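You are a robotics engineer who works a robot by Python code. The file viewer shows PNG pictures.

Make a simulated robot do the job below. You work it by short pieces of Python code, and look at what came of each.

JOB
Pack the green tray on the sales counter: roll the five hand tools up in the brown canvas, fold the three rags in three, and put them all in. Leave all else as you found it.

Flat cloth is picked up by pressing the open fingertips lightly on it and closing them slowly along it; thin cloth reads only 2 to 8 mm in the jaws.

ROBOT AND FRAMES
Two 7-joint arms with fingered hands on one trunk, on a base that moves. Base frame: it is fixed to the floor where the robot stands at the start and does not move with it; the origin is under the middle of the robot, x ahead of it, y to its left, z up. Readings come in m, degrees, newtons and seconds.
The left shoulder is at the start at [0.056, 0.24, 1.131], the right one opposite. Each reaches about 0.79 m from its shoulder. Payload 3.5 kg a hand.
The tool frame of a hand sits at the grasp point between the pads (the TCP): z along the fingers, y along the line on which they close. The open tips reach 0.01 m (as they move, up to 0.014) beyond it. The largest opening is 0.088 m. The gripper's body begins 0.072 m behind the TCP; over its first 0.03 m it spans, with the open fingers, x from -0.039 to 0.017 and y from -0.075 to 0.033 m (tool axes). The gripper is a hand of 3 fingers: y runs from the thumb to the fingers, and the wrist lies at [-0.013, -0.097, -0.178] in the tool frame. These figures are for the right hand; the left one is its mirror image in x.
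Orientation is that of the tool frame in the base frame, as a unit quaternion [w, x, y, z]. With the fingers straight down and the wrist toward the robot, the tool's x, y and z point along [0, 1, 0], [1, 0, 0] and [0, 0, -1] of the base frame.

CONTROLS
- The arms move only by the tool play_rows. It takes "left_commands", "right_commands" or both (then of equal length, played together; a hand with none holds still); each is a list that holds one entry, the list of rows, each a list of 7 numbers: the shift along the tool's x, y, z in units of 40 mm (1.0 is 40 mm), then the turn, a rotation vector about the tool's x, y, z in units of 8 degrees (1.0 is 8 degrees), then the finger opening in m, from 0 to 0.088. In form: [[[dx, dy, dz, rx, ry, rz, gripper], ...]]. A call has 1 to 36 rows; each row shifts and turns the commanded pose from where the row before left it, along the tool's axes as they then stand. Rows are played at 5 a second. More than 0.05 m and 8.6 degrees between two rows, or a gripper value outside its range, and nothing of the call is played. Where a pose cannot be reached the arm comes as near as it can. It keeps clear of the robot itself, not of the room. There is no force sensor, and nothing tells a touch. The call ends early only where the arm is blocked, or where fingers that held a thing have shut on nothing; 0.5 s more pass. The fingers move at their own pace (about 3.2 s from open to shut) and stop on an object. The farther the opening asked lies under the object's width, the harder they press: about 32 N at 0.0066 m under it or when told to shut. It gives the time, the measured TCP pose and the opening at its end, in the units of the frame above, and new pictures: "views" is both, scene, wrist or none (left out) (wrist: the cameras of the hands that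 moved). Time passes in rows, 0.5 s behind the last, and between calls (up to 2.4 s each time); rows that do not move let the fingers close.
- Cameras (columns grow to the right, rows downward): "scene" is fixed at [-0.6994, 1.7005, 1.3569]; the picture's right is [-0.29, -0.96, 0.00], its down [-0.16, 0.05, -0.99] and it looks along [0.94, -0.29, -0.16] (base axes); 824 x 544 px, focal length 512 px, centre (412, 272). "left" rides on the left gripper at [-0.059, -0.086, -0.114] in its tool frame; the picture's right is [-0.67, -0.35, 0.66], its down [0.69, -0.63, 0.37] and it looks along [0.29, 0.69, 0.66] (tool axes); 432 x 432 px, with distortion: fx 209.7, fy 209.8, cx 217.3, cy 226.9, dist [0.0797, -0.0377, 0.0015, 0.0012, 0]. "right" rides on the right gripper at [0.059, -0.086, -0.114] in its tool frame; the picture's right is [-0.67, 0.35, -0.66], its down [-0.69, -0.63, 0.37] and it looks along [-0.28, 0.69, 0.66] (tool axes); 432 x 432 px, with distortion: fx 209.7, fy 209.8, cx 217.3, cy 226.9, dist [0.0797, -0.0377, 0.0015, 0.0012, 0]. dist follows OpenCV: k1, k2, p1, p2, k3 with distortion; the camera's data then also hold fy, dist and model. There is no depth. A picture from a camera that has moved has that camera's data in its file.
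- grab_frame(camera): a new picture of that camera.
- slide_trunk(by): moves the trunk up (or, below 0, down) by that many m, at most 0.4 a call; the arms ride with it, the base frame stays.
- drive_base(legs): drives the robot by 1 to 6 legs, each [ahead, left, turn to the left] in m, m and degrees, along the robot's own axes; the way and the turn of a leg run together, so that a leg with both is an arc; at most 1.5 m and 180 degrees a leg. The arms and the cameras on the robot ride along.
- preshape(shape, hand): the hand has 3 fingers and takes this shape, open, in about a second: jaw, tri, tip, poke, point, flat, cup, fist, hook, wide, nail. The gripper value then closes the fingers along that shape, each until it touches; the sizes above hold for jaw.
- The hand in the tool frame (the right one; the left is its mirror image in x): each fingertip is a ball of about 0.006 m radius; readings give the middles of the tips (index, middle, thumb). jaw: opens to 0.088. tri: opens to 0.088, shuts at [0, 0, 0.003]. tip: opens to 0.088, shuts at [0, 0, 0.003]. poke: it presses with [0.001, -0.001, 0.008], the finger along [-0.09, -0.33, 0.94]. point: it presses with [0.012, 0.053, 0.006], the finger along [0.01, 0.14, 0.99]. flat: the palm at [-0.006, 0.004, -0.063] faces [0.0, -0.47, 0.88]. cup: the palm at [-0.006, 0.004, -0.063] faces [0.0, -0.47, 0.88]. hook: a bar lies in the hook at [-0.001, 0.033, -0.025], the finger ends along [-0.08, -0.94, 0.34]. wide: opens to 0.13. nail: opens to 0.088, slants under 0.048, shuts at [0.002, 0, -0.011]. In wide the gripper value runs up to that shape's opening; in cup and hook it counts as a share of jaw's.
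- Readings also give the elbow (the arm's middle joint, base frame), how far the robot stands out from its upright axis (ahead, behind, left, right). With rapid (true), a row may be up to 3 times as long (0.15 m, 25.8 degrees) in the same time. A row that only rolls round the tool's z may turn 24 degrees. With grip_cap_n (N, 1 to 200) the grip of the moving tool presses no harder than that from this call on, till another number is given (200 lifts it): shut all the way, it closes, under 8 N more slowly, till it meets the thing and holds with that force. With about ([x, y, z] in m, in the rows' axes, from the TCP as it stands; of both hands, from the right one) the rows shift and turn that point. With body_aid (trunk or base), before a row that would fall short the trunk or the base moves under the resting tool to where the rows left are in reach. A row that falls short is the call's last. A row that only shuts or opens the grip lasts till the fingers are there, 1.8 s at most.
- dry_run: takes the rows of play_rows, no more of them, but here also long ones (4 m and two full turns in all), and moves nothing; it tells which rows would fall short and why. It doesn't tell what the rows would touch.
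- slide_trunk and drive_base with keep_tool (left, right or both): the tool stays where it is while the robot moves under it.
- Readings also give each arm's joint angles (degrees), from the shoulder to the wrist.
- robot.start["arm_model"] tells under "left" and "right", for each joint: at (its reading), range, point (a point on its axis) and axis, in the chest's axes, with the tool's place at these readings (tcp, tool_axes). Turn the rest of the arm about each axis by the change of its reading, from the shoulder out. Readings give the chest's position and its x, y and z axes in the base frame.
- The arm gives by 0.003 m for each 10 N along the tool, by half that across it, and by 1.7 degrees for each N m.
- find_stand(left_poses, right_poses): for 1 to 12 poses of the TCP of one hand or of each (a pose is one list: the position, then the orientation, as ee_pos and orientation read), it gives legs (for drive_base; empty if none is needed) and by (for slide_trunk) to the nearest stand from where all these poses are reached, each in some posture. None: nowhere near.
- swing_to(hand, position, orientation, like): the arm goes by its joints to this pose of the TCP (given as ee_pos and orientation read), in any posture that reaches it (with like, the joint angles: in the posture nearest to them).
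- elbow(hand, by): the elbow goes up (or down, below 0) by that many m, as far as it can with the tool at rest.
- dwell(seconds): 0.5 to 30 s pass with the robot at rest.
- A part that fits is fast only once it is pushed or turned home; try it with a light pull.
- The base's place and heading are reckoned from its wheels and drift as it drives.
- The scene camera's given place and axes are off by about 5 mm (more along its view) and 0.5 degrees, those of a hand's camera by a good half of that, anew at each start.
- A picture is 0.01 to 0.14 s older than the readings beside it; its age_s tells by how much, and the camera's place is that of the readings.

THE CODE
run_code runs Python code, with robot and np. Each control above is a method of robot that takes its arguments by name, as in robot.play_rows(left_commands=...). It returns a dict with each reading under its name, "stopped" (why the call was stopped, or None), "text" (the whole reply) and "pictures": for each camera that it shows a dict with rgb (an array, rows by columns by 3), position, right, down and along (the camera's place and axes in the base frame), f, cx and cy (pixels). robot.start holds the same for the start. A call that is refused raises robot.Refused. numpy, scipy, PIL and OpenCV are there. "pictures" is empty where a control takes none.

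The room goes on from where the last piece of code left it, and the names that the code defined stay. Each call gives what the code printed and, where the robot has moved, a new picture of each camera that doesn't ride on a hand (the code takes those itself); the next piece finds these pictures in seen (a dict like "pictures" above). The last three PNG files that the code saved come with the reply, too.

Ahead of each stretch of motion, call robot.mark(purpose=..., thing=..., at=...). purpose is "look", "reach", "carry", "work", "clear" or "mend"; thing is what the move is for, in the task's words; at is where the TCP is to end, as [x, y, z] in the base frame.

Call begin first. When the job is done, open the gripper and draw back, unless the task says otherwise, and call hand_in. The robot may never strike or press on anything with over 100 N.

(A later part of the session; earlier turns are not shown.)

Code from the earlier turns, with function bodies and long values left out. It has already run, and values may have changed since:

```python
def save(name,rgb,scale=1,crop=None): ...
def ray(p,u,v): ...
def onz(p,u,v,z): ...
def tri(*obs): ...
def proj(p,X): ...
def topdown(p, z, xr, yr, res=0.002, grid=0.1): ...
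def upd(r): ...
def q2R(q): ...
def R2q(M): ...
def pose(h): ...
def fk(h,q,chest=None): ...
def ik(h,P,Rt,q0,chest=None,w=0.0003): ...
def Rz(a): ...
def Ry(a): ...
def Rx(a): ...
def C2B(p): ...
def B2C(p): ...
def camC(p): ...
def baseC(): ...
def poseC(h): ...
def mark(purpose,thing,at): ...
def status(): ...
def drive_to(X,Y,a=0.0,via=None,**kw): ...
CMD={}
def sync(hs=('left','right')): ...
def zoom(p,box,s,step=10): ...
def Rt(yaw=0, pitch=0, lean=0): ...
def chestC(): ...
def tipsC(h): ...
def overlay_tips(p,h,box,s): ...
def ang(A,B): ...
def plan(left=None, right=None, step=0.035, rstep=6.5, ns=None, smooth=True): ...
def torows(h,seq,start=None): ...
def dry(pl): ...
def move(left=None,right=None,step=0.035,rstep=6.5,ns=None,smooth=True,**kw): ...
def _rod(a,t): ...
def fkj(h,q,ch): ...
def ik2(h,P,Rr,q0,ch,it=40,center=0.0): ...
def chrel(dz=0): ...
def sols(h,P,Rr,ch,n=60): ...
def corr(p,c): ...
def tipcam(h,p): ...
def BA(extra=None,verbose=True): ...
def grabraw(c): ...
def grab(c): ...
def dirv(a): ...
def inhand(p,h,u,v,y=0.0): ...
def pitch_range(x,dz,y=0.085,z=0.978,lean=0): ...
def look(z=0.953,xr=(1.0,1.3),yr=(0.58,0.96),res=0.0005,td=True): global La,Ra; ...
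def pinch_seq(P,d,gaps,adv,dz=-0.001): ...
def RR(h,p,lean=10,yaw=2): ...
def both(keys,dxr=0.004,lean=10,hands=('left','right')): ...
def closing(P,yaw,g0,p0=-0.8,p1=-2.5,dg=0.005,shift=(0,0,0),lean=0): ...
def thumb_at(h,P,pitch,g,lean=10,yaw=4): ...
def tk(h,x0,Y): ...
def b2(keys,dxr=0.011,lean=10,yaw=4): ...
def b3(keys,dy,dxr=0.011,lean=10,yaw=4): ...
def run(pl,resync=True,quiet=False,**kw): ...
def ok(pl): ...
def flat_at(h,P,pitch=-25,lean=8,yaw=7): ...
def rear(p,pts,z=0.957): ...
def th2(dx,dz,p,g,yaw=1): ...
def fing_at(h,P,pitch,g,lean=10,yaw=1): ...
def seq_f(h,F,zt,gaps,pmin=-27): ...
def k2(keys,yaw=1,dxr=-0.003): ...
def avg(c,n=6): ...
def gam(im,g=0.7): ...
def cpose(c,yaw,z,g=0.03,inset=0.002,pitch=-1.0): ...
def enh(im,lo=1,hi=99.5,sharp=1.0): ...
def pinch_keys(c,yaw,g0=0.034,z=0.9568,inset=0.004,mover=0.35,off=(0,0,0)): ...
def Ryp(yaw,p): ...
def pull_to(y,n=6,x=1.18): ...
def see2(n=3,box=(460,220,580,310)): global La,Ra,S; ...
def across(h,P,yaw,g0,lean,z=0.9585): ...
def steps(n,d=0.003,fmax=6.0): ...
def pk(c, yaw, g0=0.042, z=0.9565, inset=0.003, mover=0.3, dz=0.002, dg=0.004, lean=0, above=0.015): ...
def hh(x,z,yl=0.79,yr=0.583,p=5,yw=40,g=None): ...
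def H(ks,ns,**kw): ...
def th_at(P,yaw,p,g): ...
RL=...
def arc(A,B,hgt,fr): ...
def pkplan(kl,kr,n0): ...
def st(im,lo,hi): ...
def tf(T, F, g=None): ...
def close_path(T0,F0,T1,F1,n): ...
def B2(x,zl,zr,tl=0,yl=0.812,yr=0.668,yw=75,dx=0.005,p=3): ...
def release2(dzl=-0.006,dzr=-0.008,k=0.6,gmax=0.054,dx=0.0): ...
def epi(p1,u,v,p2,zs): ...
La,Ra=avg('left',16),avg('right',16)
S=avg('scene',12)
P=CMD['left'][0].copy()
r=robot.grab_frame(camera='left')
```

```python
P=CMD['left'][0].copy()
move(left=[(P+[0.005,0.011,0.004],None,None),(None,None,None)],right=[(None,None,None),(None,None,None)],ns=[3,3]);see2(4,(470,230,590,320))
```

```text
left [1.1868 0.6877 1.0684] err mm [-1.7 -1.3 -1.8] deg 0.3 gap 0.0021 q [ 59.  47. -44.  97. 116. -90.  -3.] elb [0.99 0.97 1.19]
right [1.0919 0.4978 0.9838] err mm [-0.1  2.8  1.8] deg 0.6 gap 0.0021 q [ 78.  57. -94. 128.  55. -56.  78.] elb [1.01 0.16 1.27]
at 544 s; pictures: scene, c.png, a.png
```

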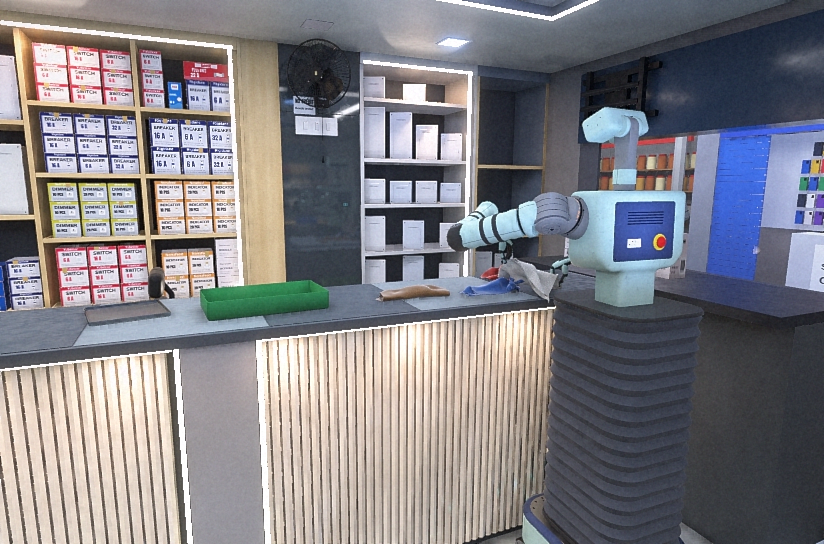

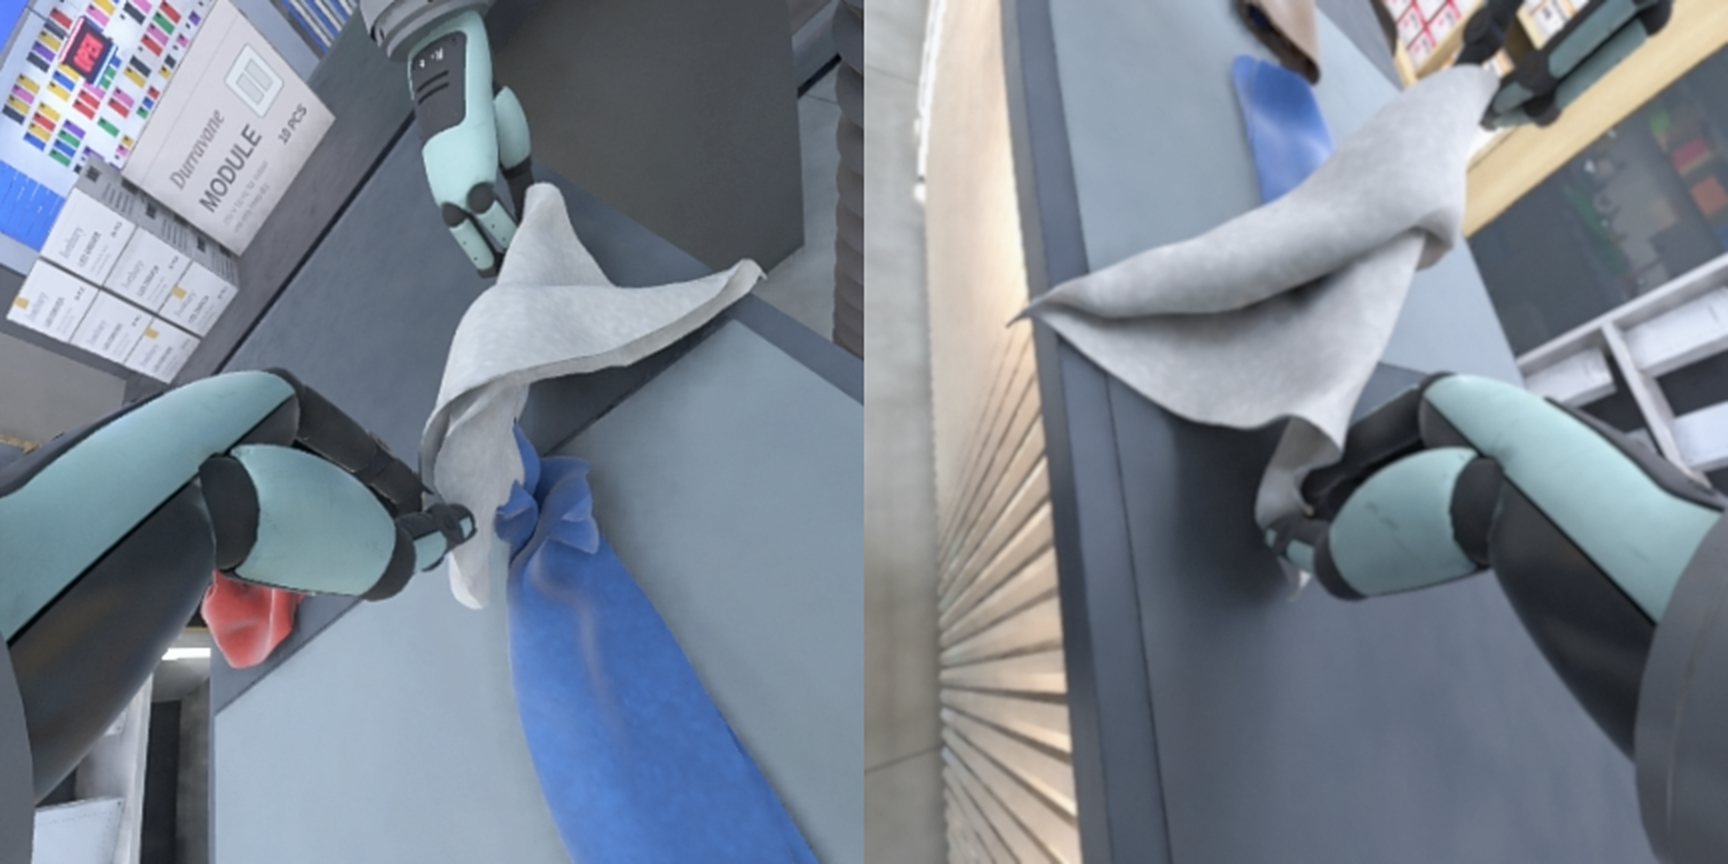

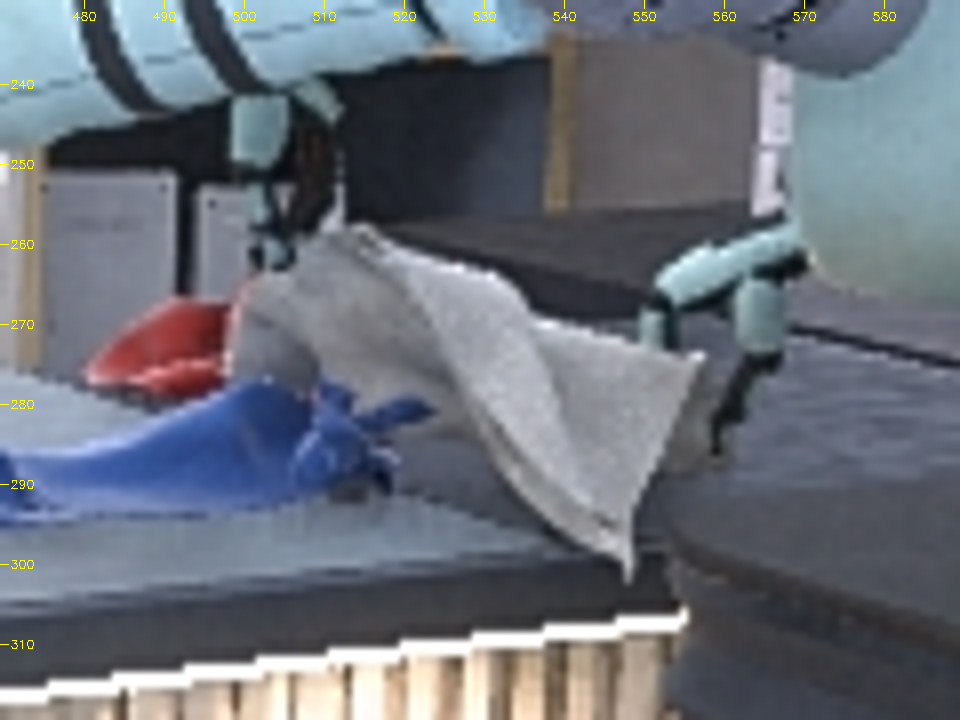

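```python
La,Ra=avg('left',16),avg('right',16);S=avg('scene',16)
save('a.png',st(zoom(Ra,(250,10,360,150),8),40,230))
save('b.png',st(zoom(La,(190,175,310,315),8),30,200))
save('c.png',zoom(S,(490,245,545,295),18))
print(tipsC('left'))
```

```text
[[1.1885 0.6778 1.0655]
 [1.196  0.6879 1.0682]
 [1.18   0.6849 1.0676]]
at 544 s; pictures: a.png, b.png, c.png
```

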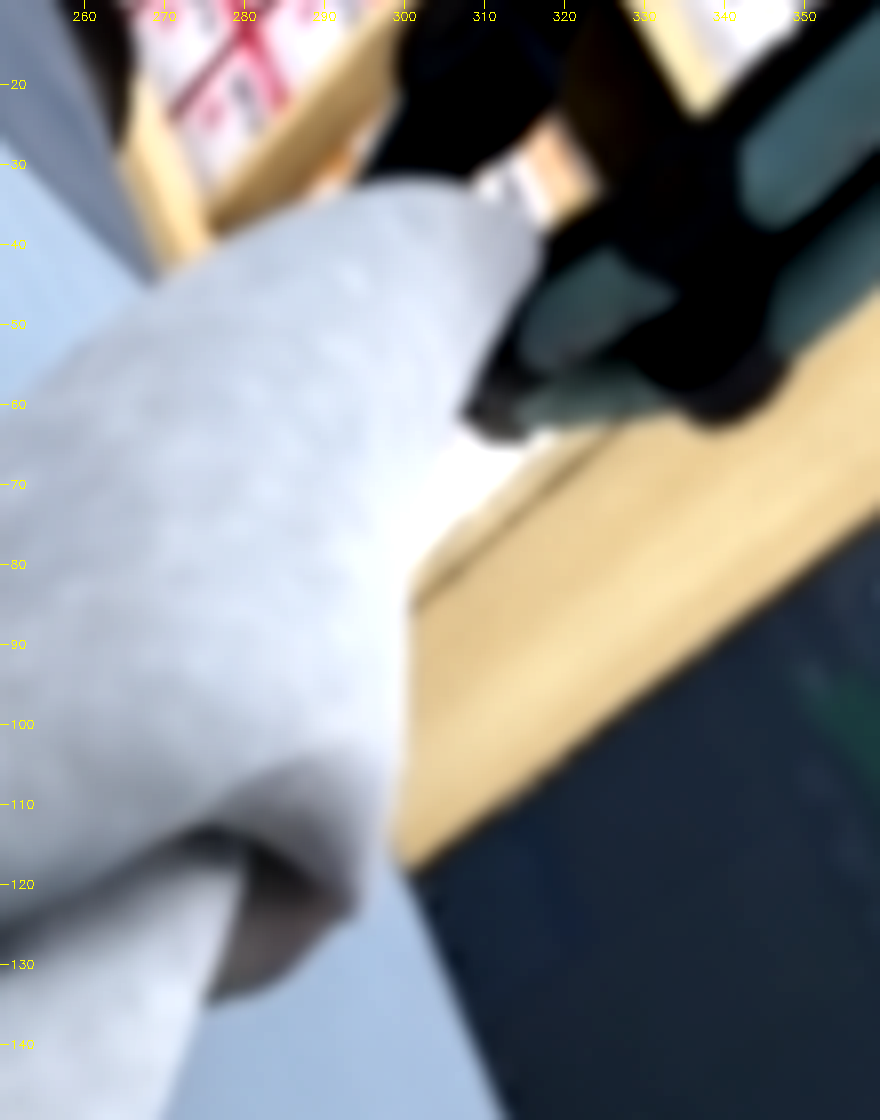

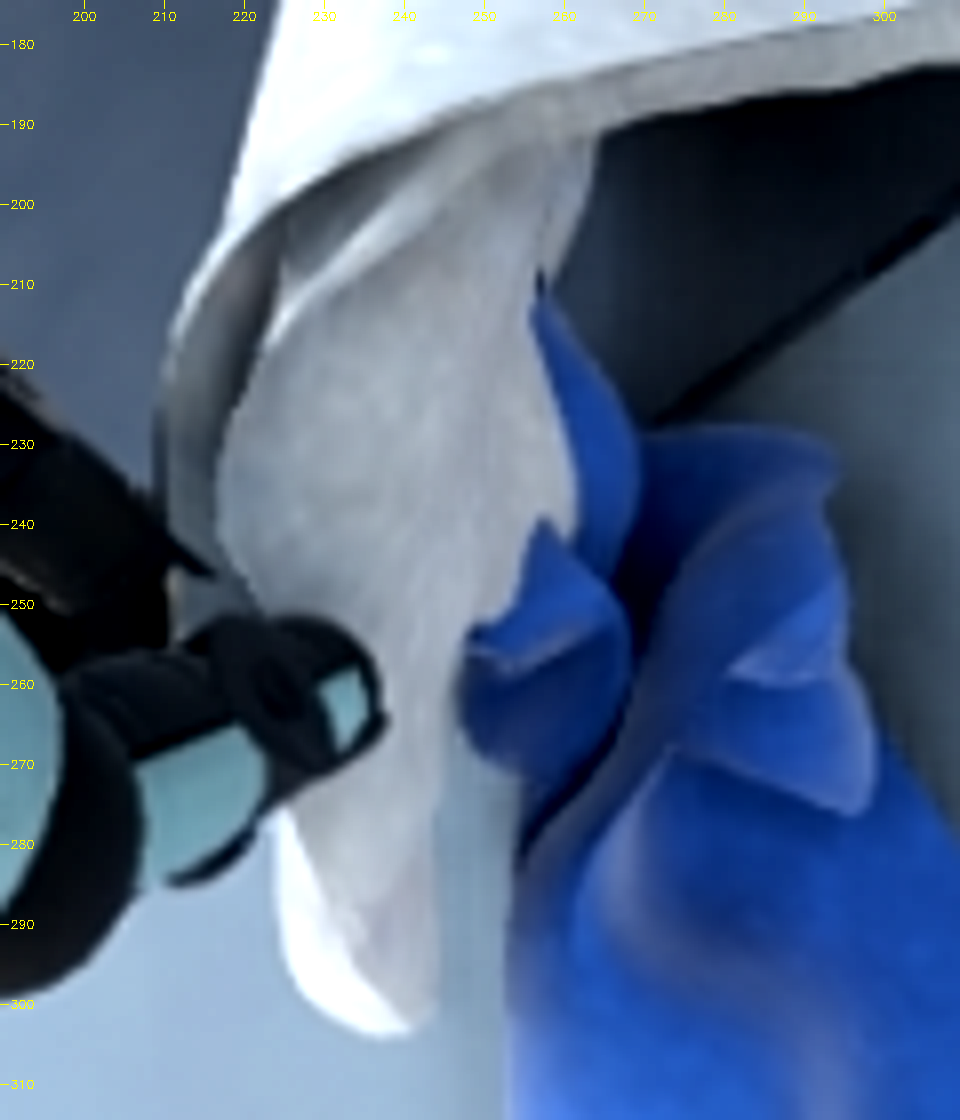

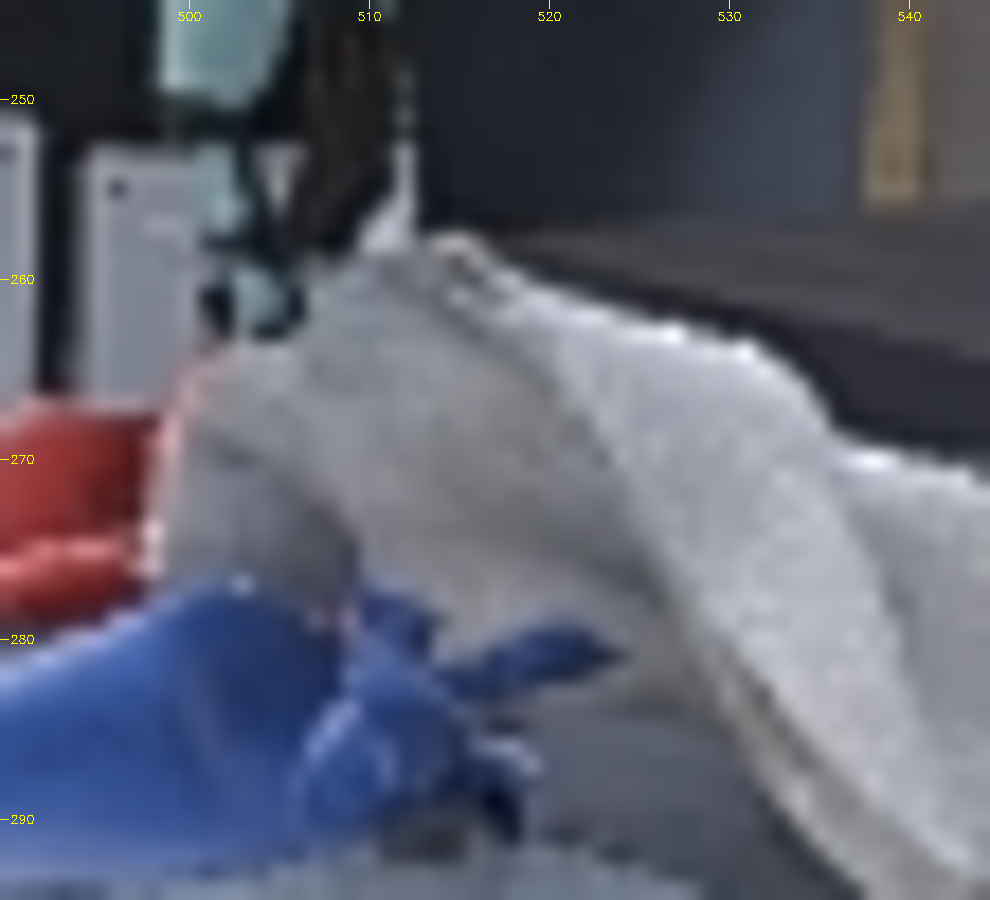

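```python
P=CMD['left'][0].copy()
move(left=[(P+[0.006,0.013,0.008],None,None),(None,None,None)],right=[(None,None,None),(None,None,None)],ns=[3,3]);see2(2,(470,230,590,320));print(tipsC('left'))
```

```text
left [1.1942 0.703  1.0782] err mm [-0.3  0.9 -0. ] deg 0.4 gap 0.0018 q [ 59.  49. -43.  95. 119. -92.  -5.] elb [0.99 0.98 1.2 ]
right [1.0909 0.4959 0.9819] err mm [-1.1  0.9 -0.1] deg 0.2 gap 0.0021 q [ 78.  57. -94. 128.  55. -56.  78.] elb [1.   0.16 1.27]
[[1.194  0.6946 1.0746]
 [1.2029 0.7048 1.0783]
 [1.1881 0.6972 1.0802]]
at 545 s; pictures: scene, c.png, a.png
```

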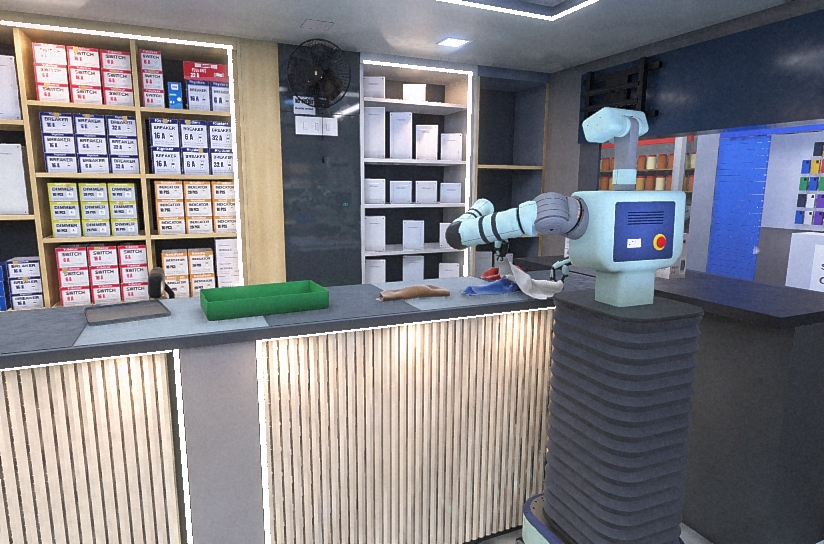

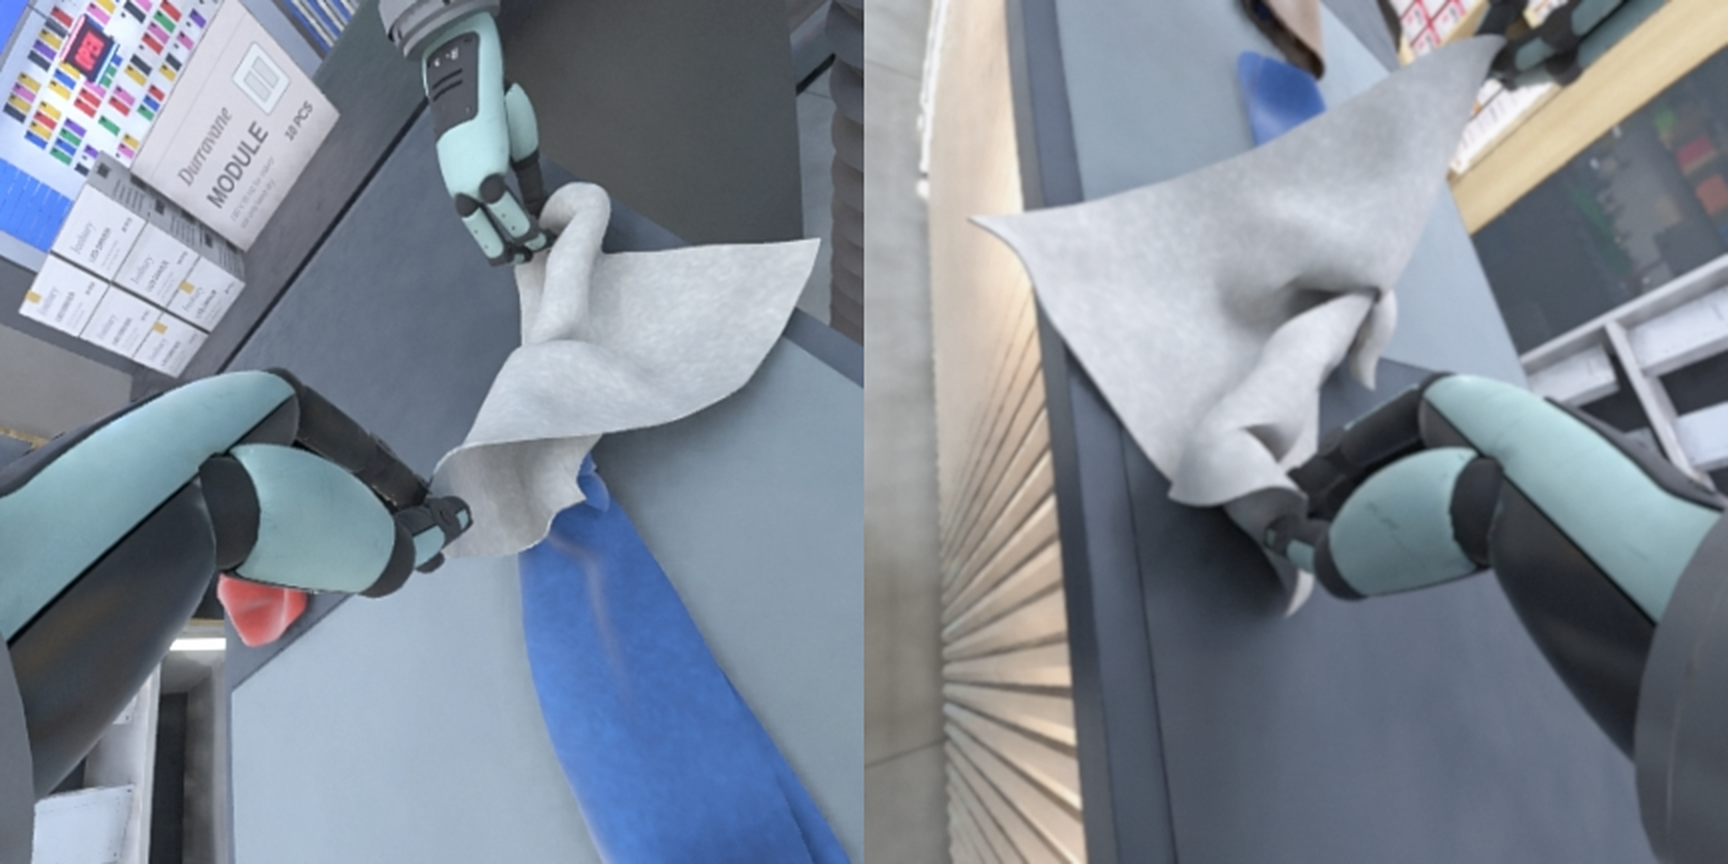

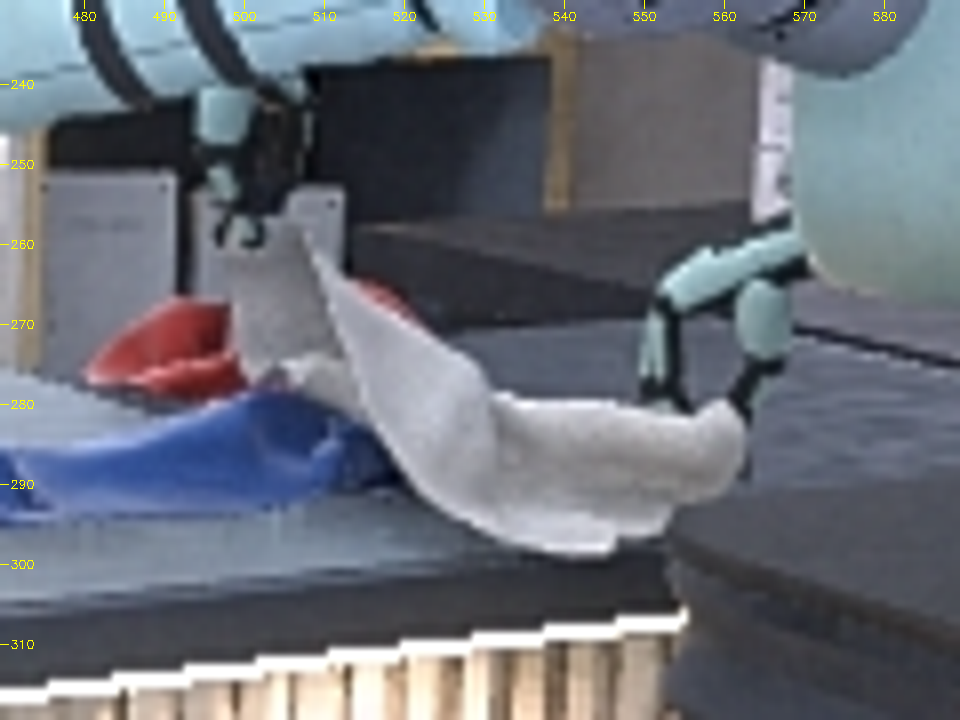

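```python
mark('work','spread the white rag over the blue one',[1.30,0.84,1.02])
l=[([1.225,0.77,1.09],Ryp(-82,4),None),([1.27,0.82,1.07],RL(-85,-8,4),None),([1.30,0.84,1.035],RL(-85,-14,4),None)]
r=[([1.088,0.545,1.015],Ryp(42,2),None),([1.085,0.595,1.03],Ryp(38,2),None),([1.085,0.62,1.015],Ryp(36,2),None)]
pl=plan(left=l,right=r,ns=[4,4,3])
if ok(pl): run(pl);see2(4,(450,230,570,320))
```

```text
left [1.3    0.8401 1.0348] err mm [ 0.   0.1 -0.2] deg 0.4 gap 0.0021 q [ 54.  47. -31.  67. 115. -91. -46.] elb [0.98 0.98 1.18]
right [1.0842 0.6206 1.0151] err mm [-0.8  0.6  0.1] deg 0.3 gap 0.0021 q [ 88.  33. -91. 119.  66. -76. 104.] elb [1.06 0.28 1.28]
at 548 s; pictures: scene, c.png, a.png
```

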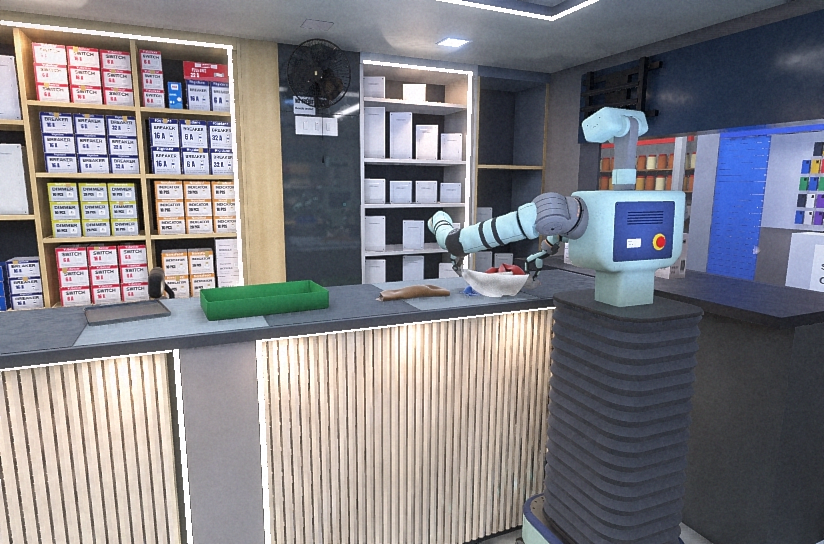

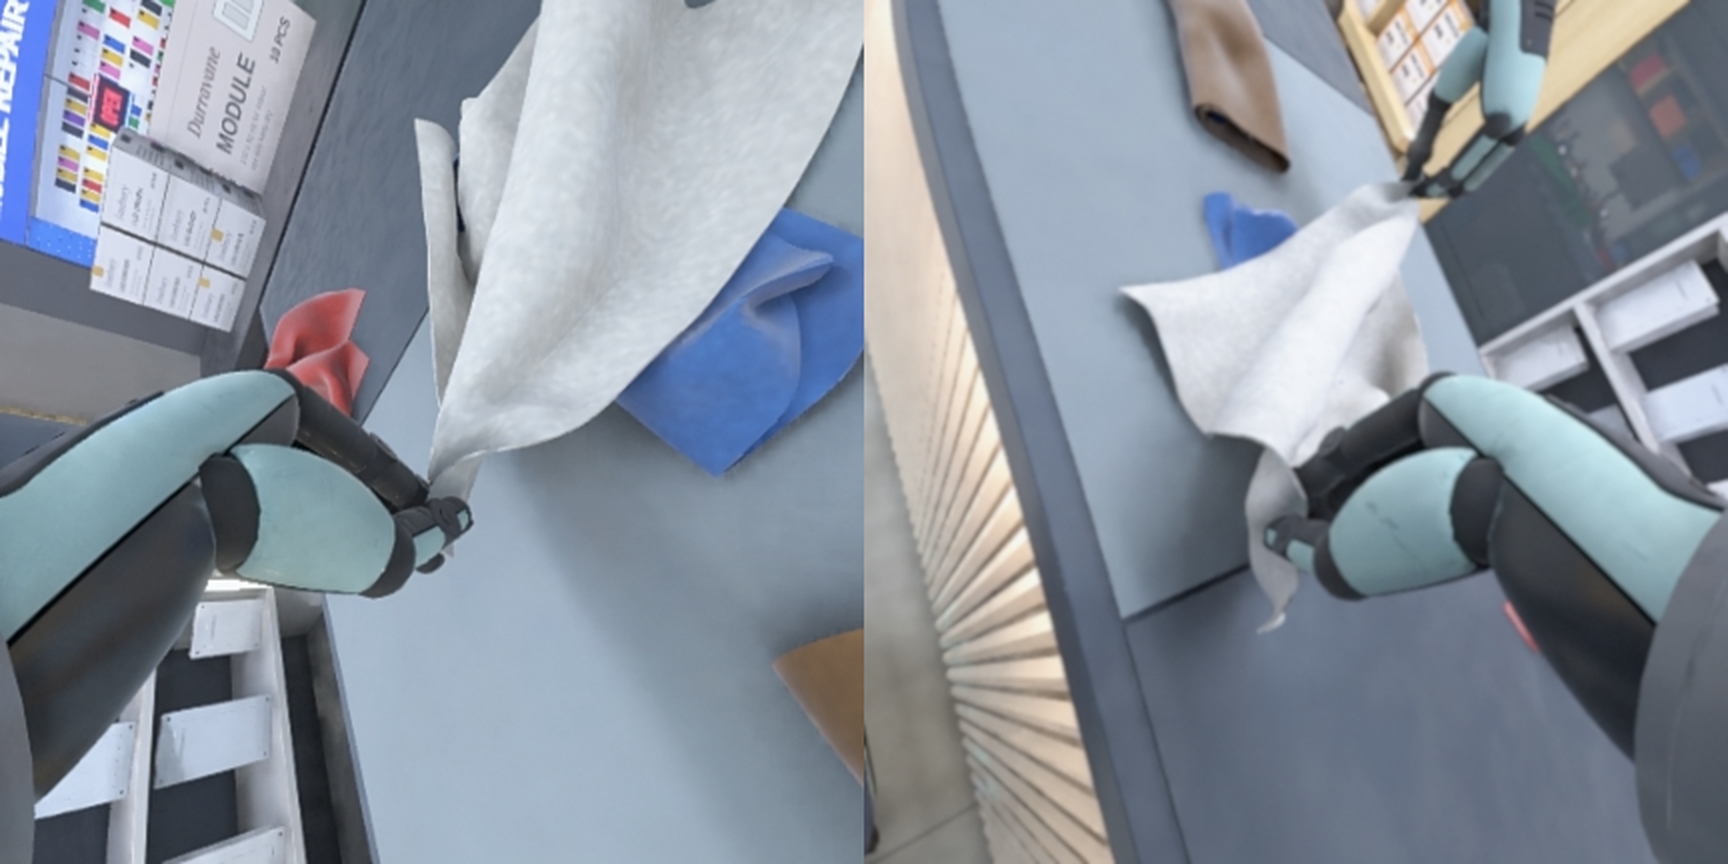

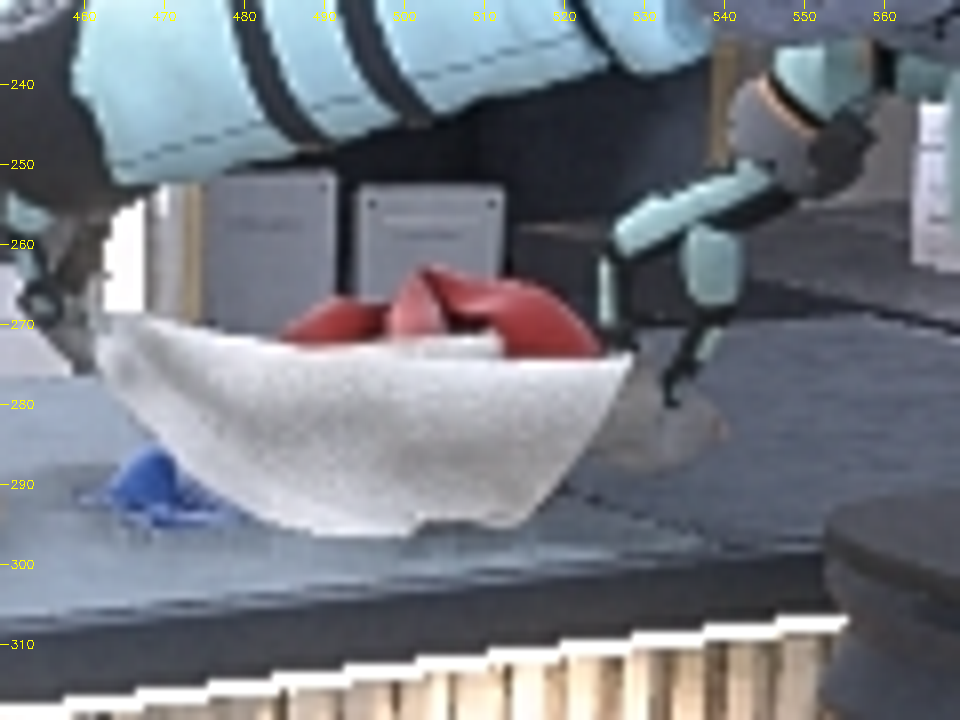

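```python
l=[([1.302,0.85,1.005],RL(-85,-14,4),None),([1.30,0.858,0.982],RL(-85,-14,4),None)]
r=[([1.085,0.63,0.995],Ryp(36,2),None),([1.082,0.635,0.975],Ryp(36,2),None)]
pl=plan(left=l,right=r,ns=[2,2])
if ok(pl): run(pl);see2(6,(450,230,570,320))
save('b.png',np.hstack([topdown(p,0.97,(1.02,1.36),(0.54,0.92),0.0005,0.05) for p in (La,Ra)]))
```

```text
left [1.3002 0.858  0.9816] err mm [ 0.2 -0.  -0.4] deg 0.3 gap 0.0021 q [ 50.  44. -30.  61. 112. -88. -55.] elb [0.97 0.98 1.16]
right [1.0803 0.6358 0.975 ] err mm [-1.7  0.8 -0. ] deg 0.3 gap 0.0021 q [ 83.  28. -93. 115.  60. -76. 105.] elb [1.06 0.3  1.25]
at 550 s; pictures: scene, c.png, a.png, b.png
```

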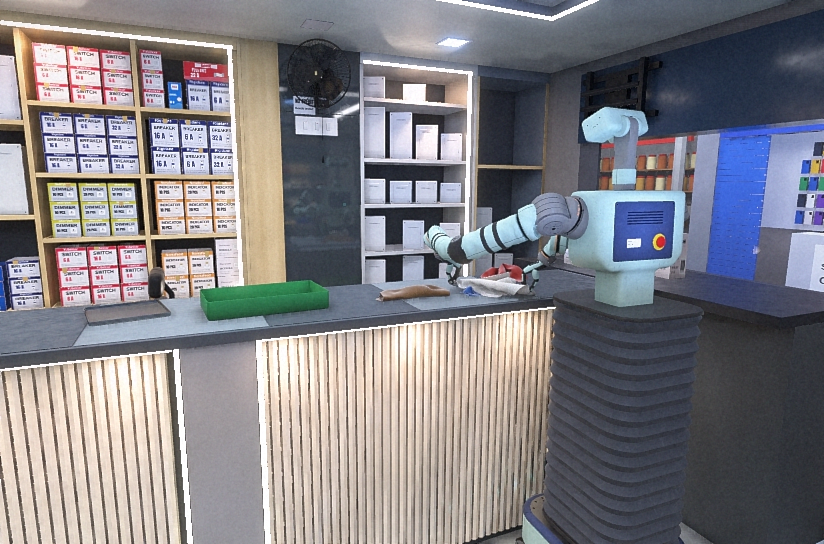

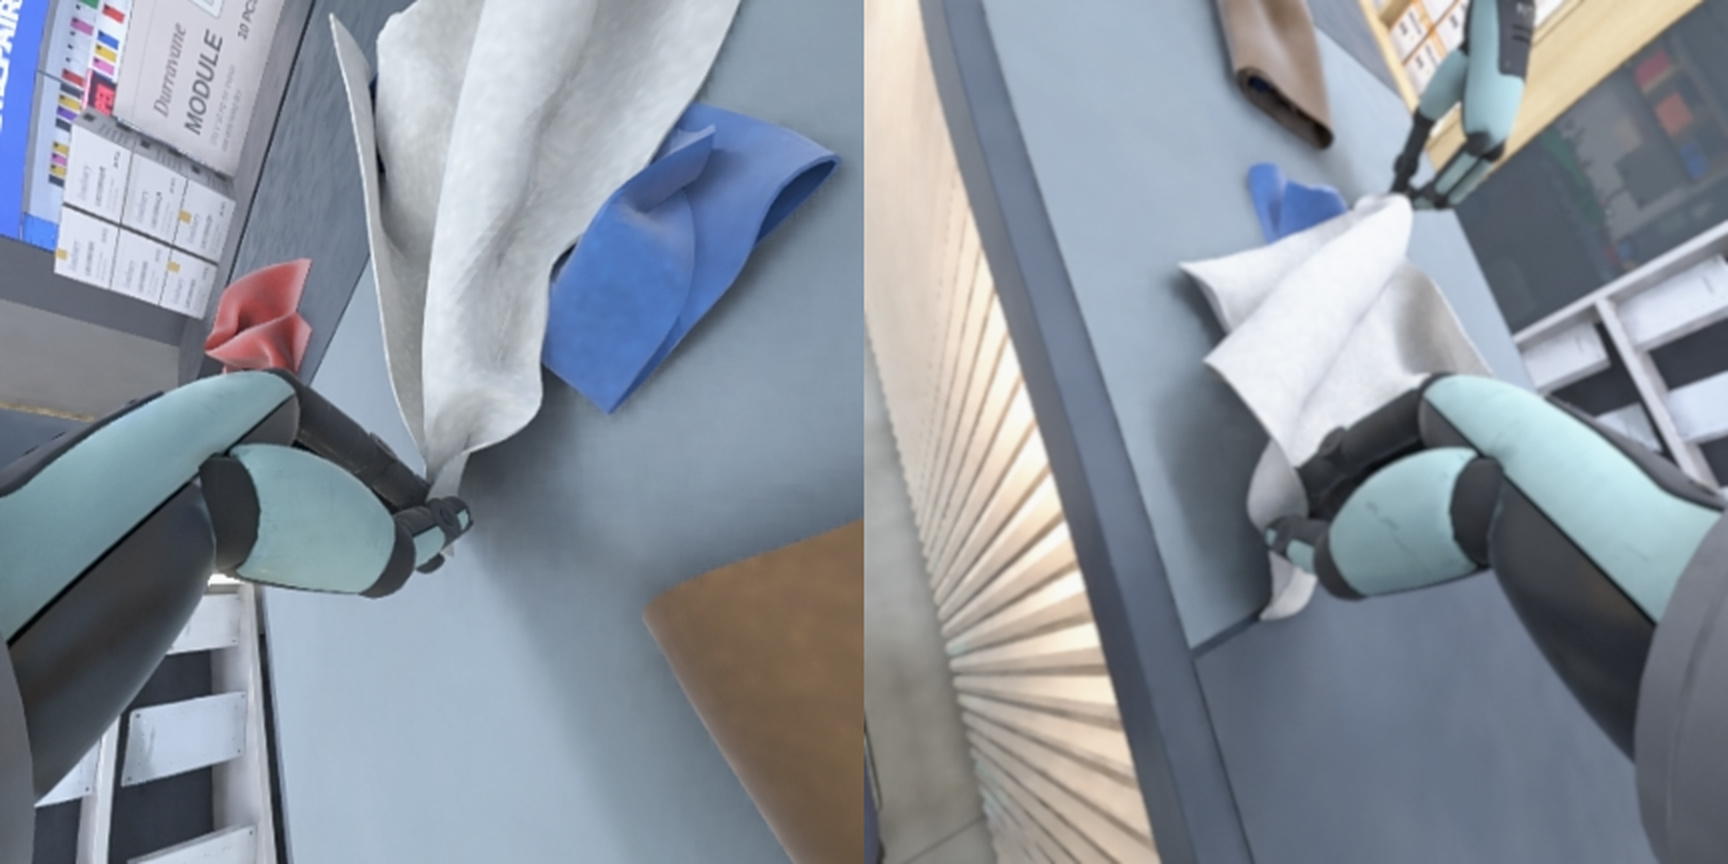

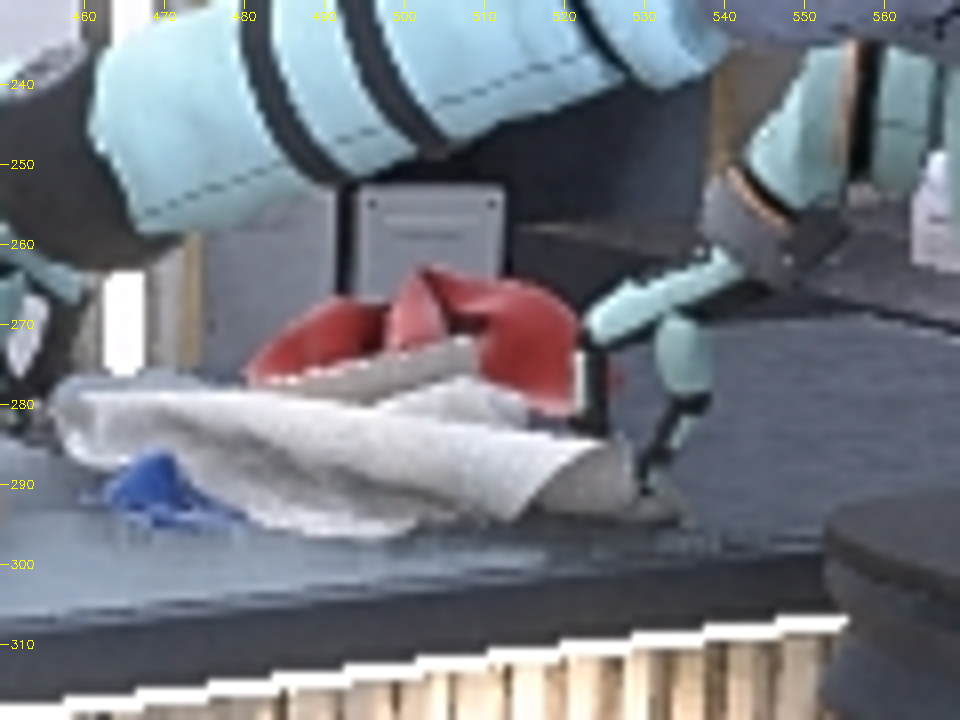

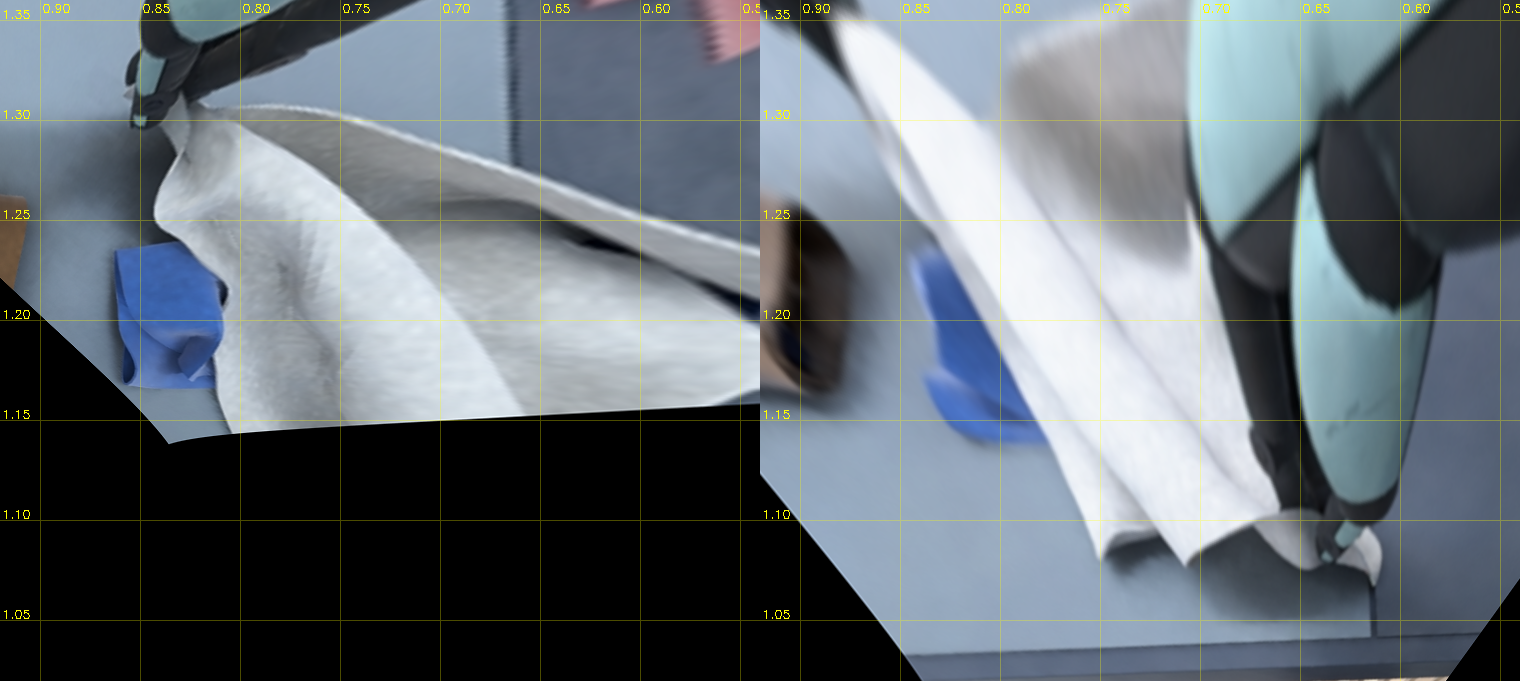

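```python
mark('work','fold the white rag in three (far third in)',[1.16,0.862,0.985])
l=[([1.285,0.858,1.02],RL(-85,-12,4),None),([1.24,0.856,1.05],RL(-85,-8,4),None),([1.19,0.86,1.03],RL(-80,-6,4),None),([1.16,0.864,0.992],RL(-75,-6,4),None)]
r=[([1.08,0.628,0.98],None,None),([1.078,0.62,0.985],None,None),([1.078,0.612,0.985],None,None),([1.078,0.608,0.985],None,None)]
pl=plan(left=l,right=r,ns=[2,3,3,3])
if ok(pl): run(pl);see2(6,(450,230,570,320))
save('b.png',np.hstack([topdown(p,0.975,(1.02,1.36),(0.54,0.92),0.0005,0.05) for p in (La,Ra)]))
```

```text
left [1.1602 0.8649 0.9919] err mm [ 0.2  0.9 -0.1] deg 0.3 gap 0.0018 q [ 29.  64. -26. 101. 113. -80. -28.] elb [0.87 1.06 1.16]
right [1.0767 0.6086 0.9852] err mm [-1.3  0.6  0.2] deg 0.3 gap 0.0021 q [ 84.  33. -93. 120.  60. -75. 105.] elb [1.06 0.28 1.26]
at 553 s; pictures: scene, c.png, a.png, b.png
```

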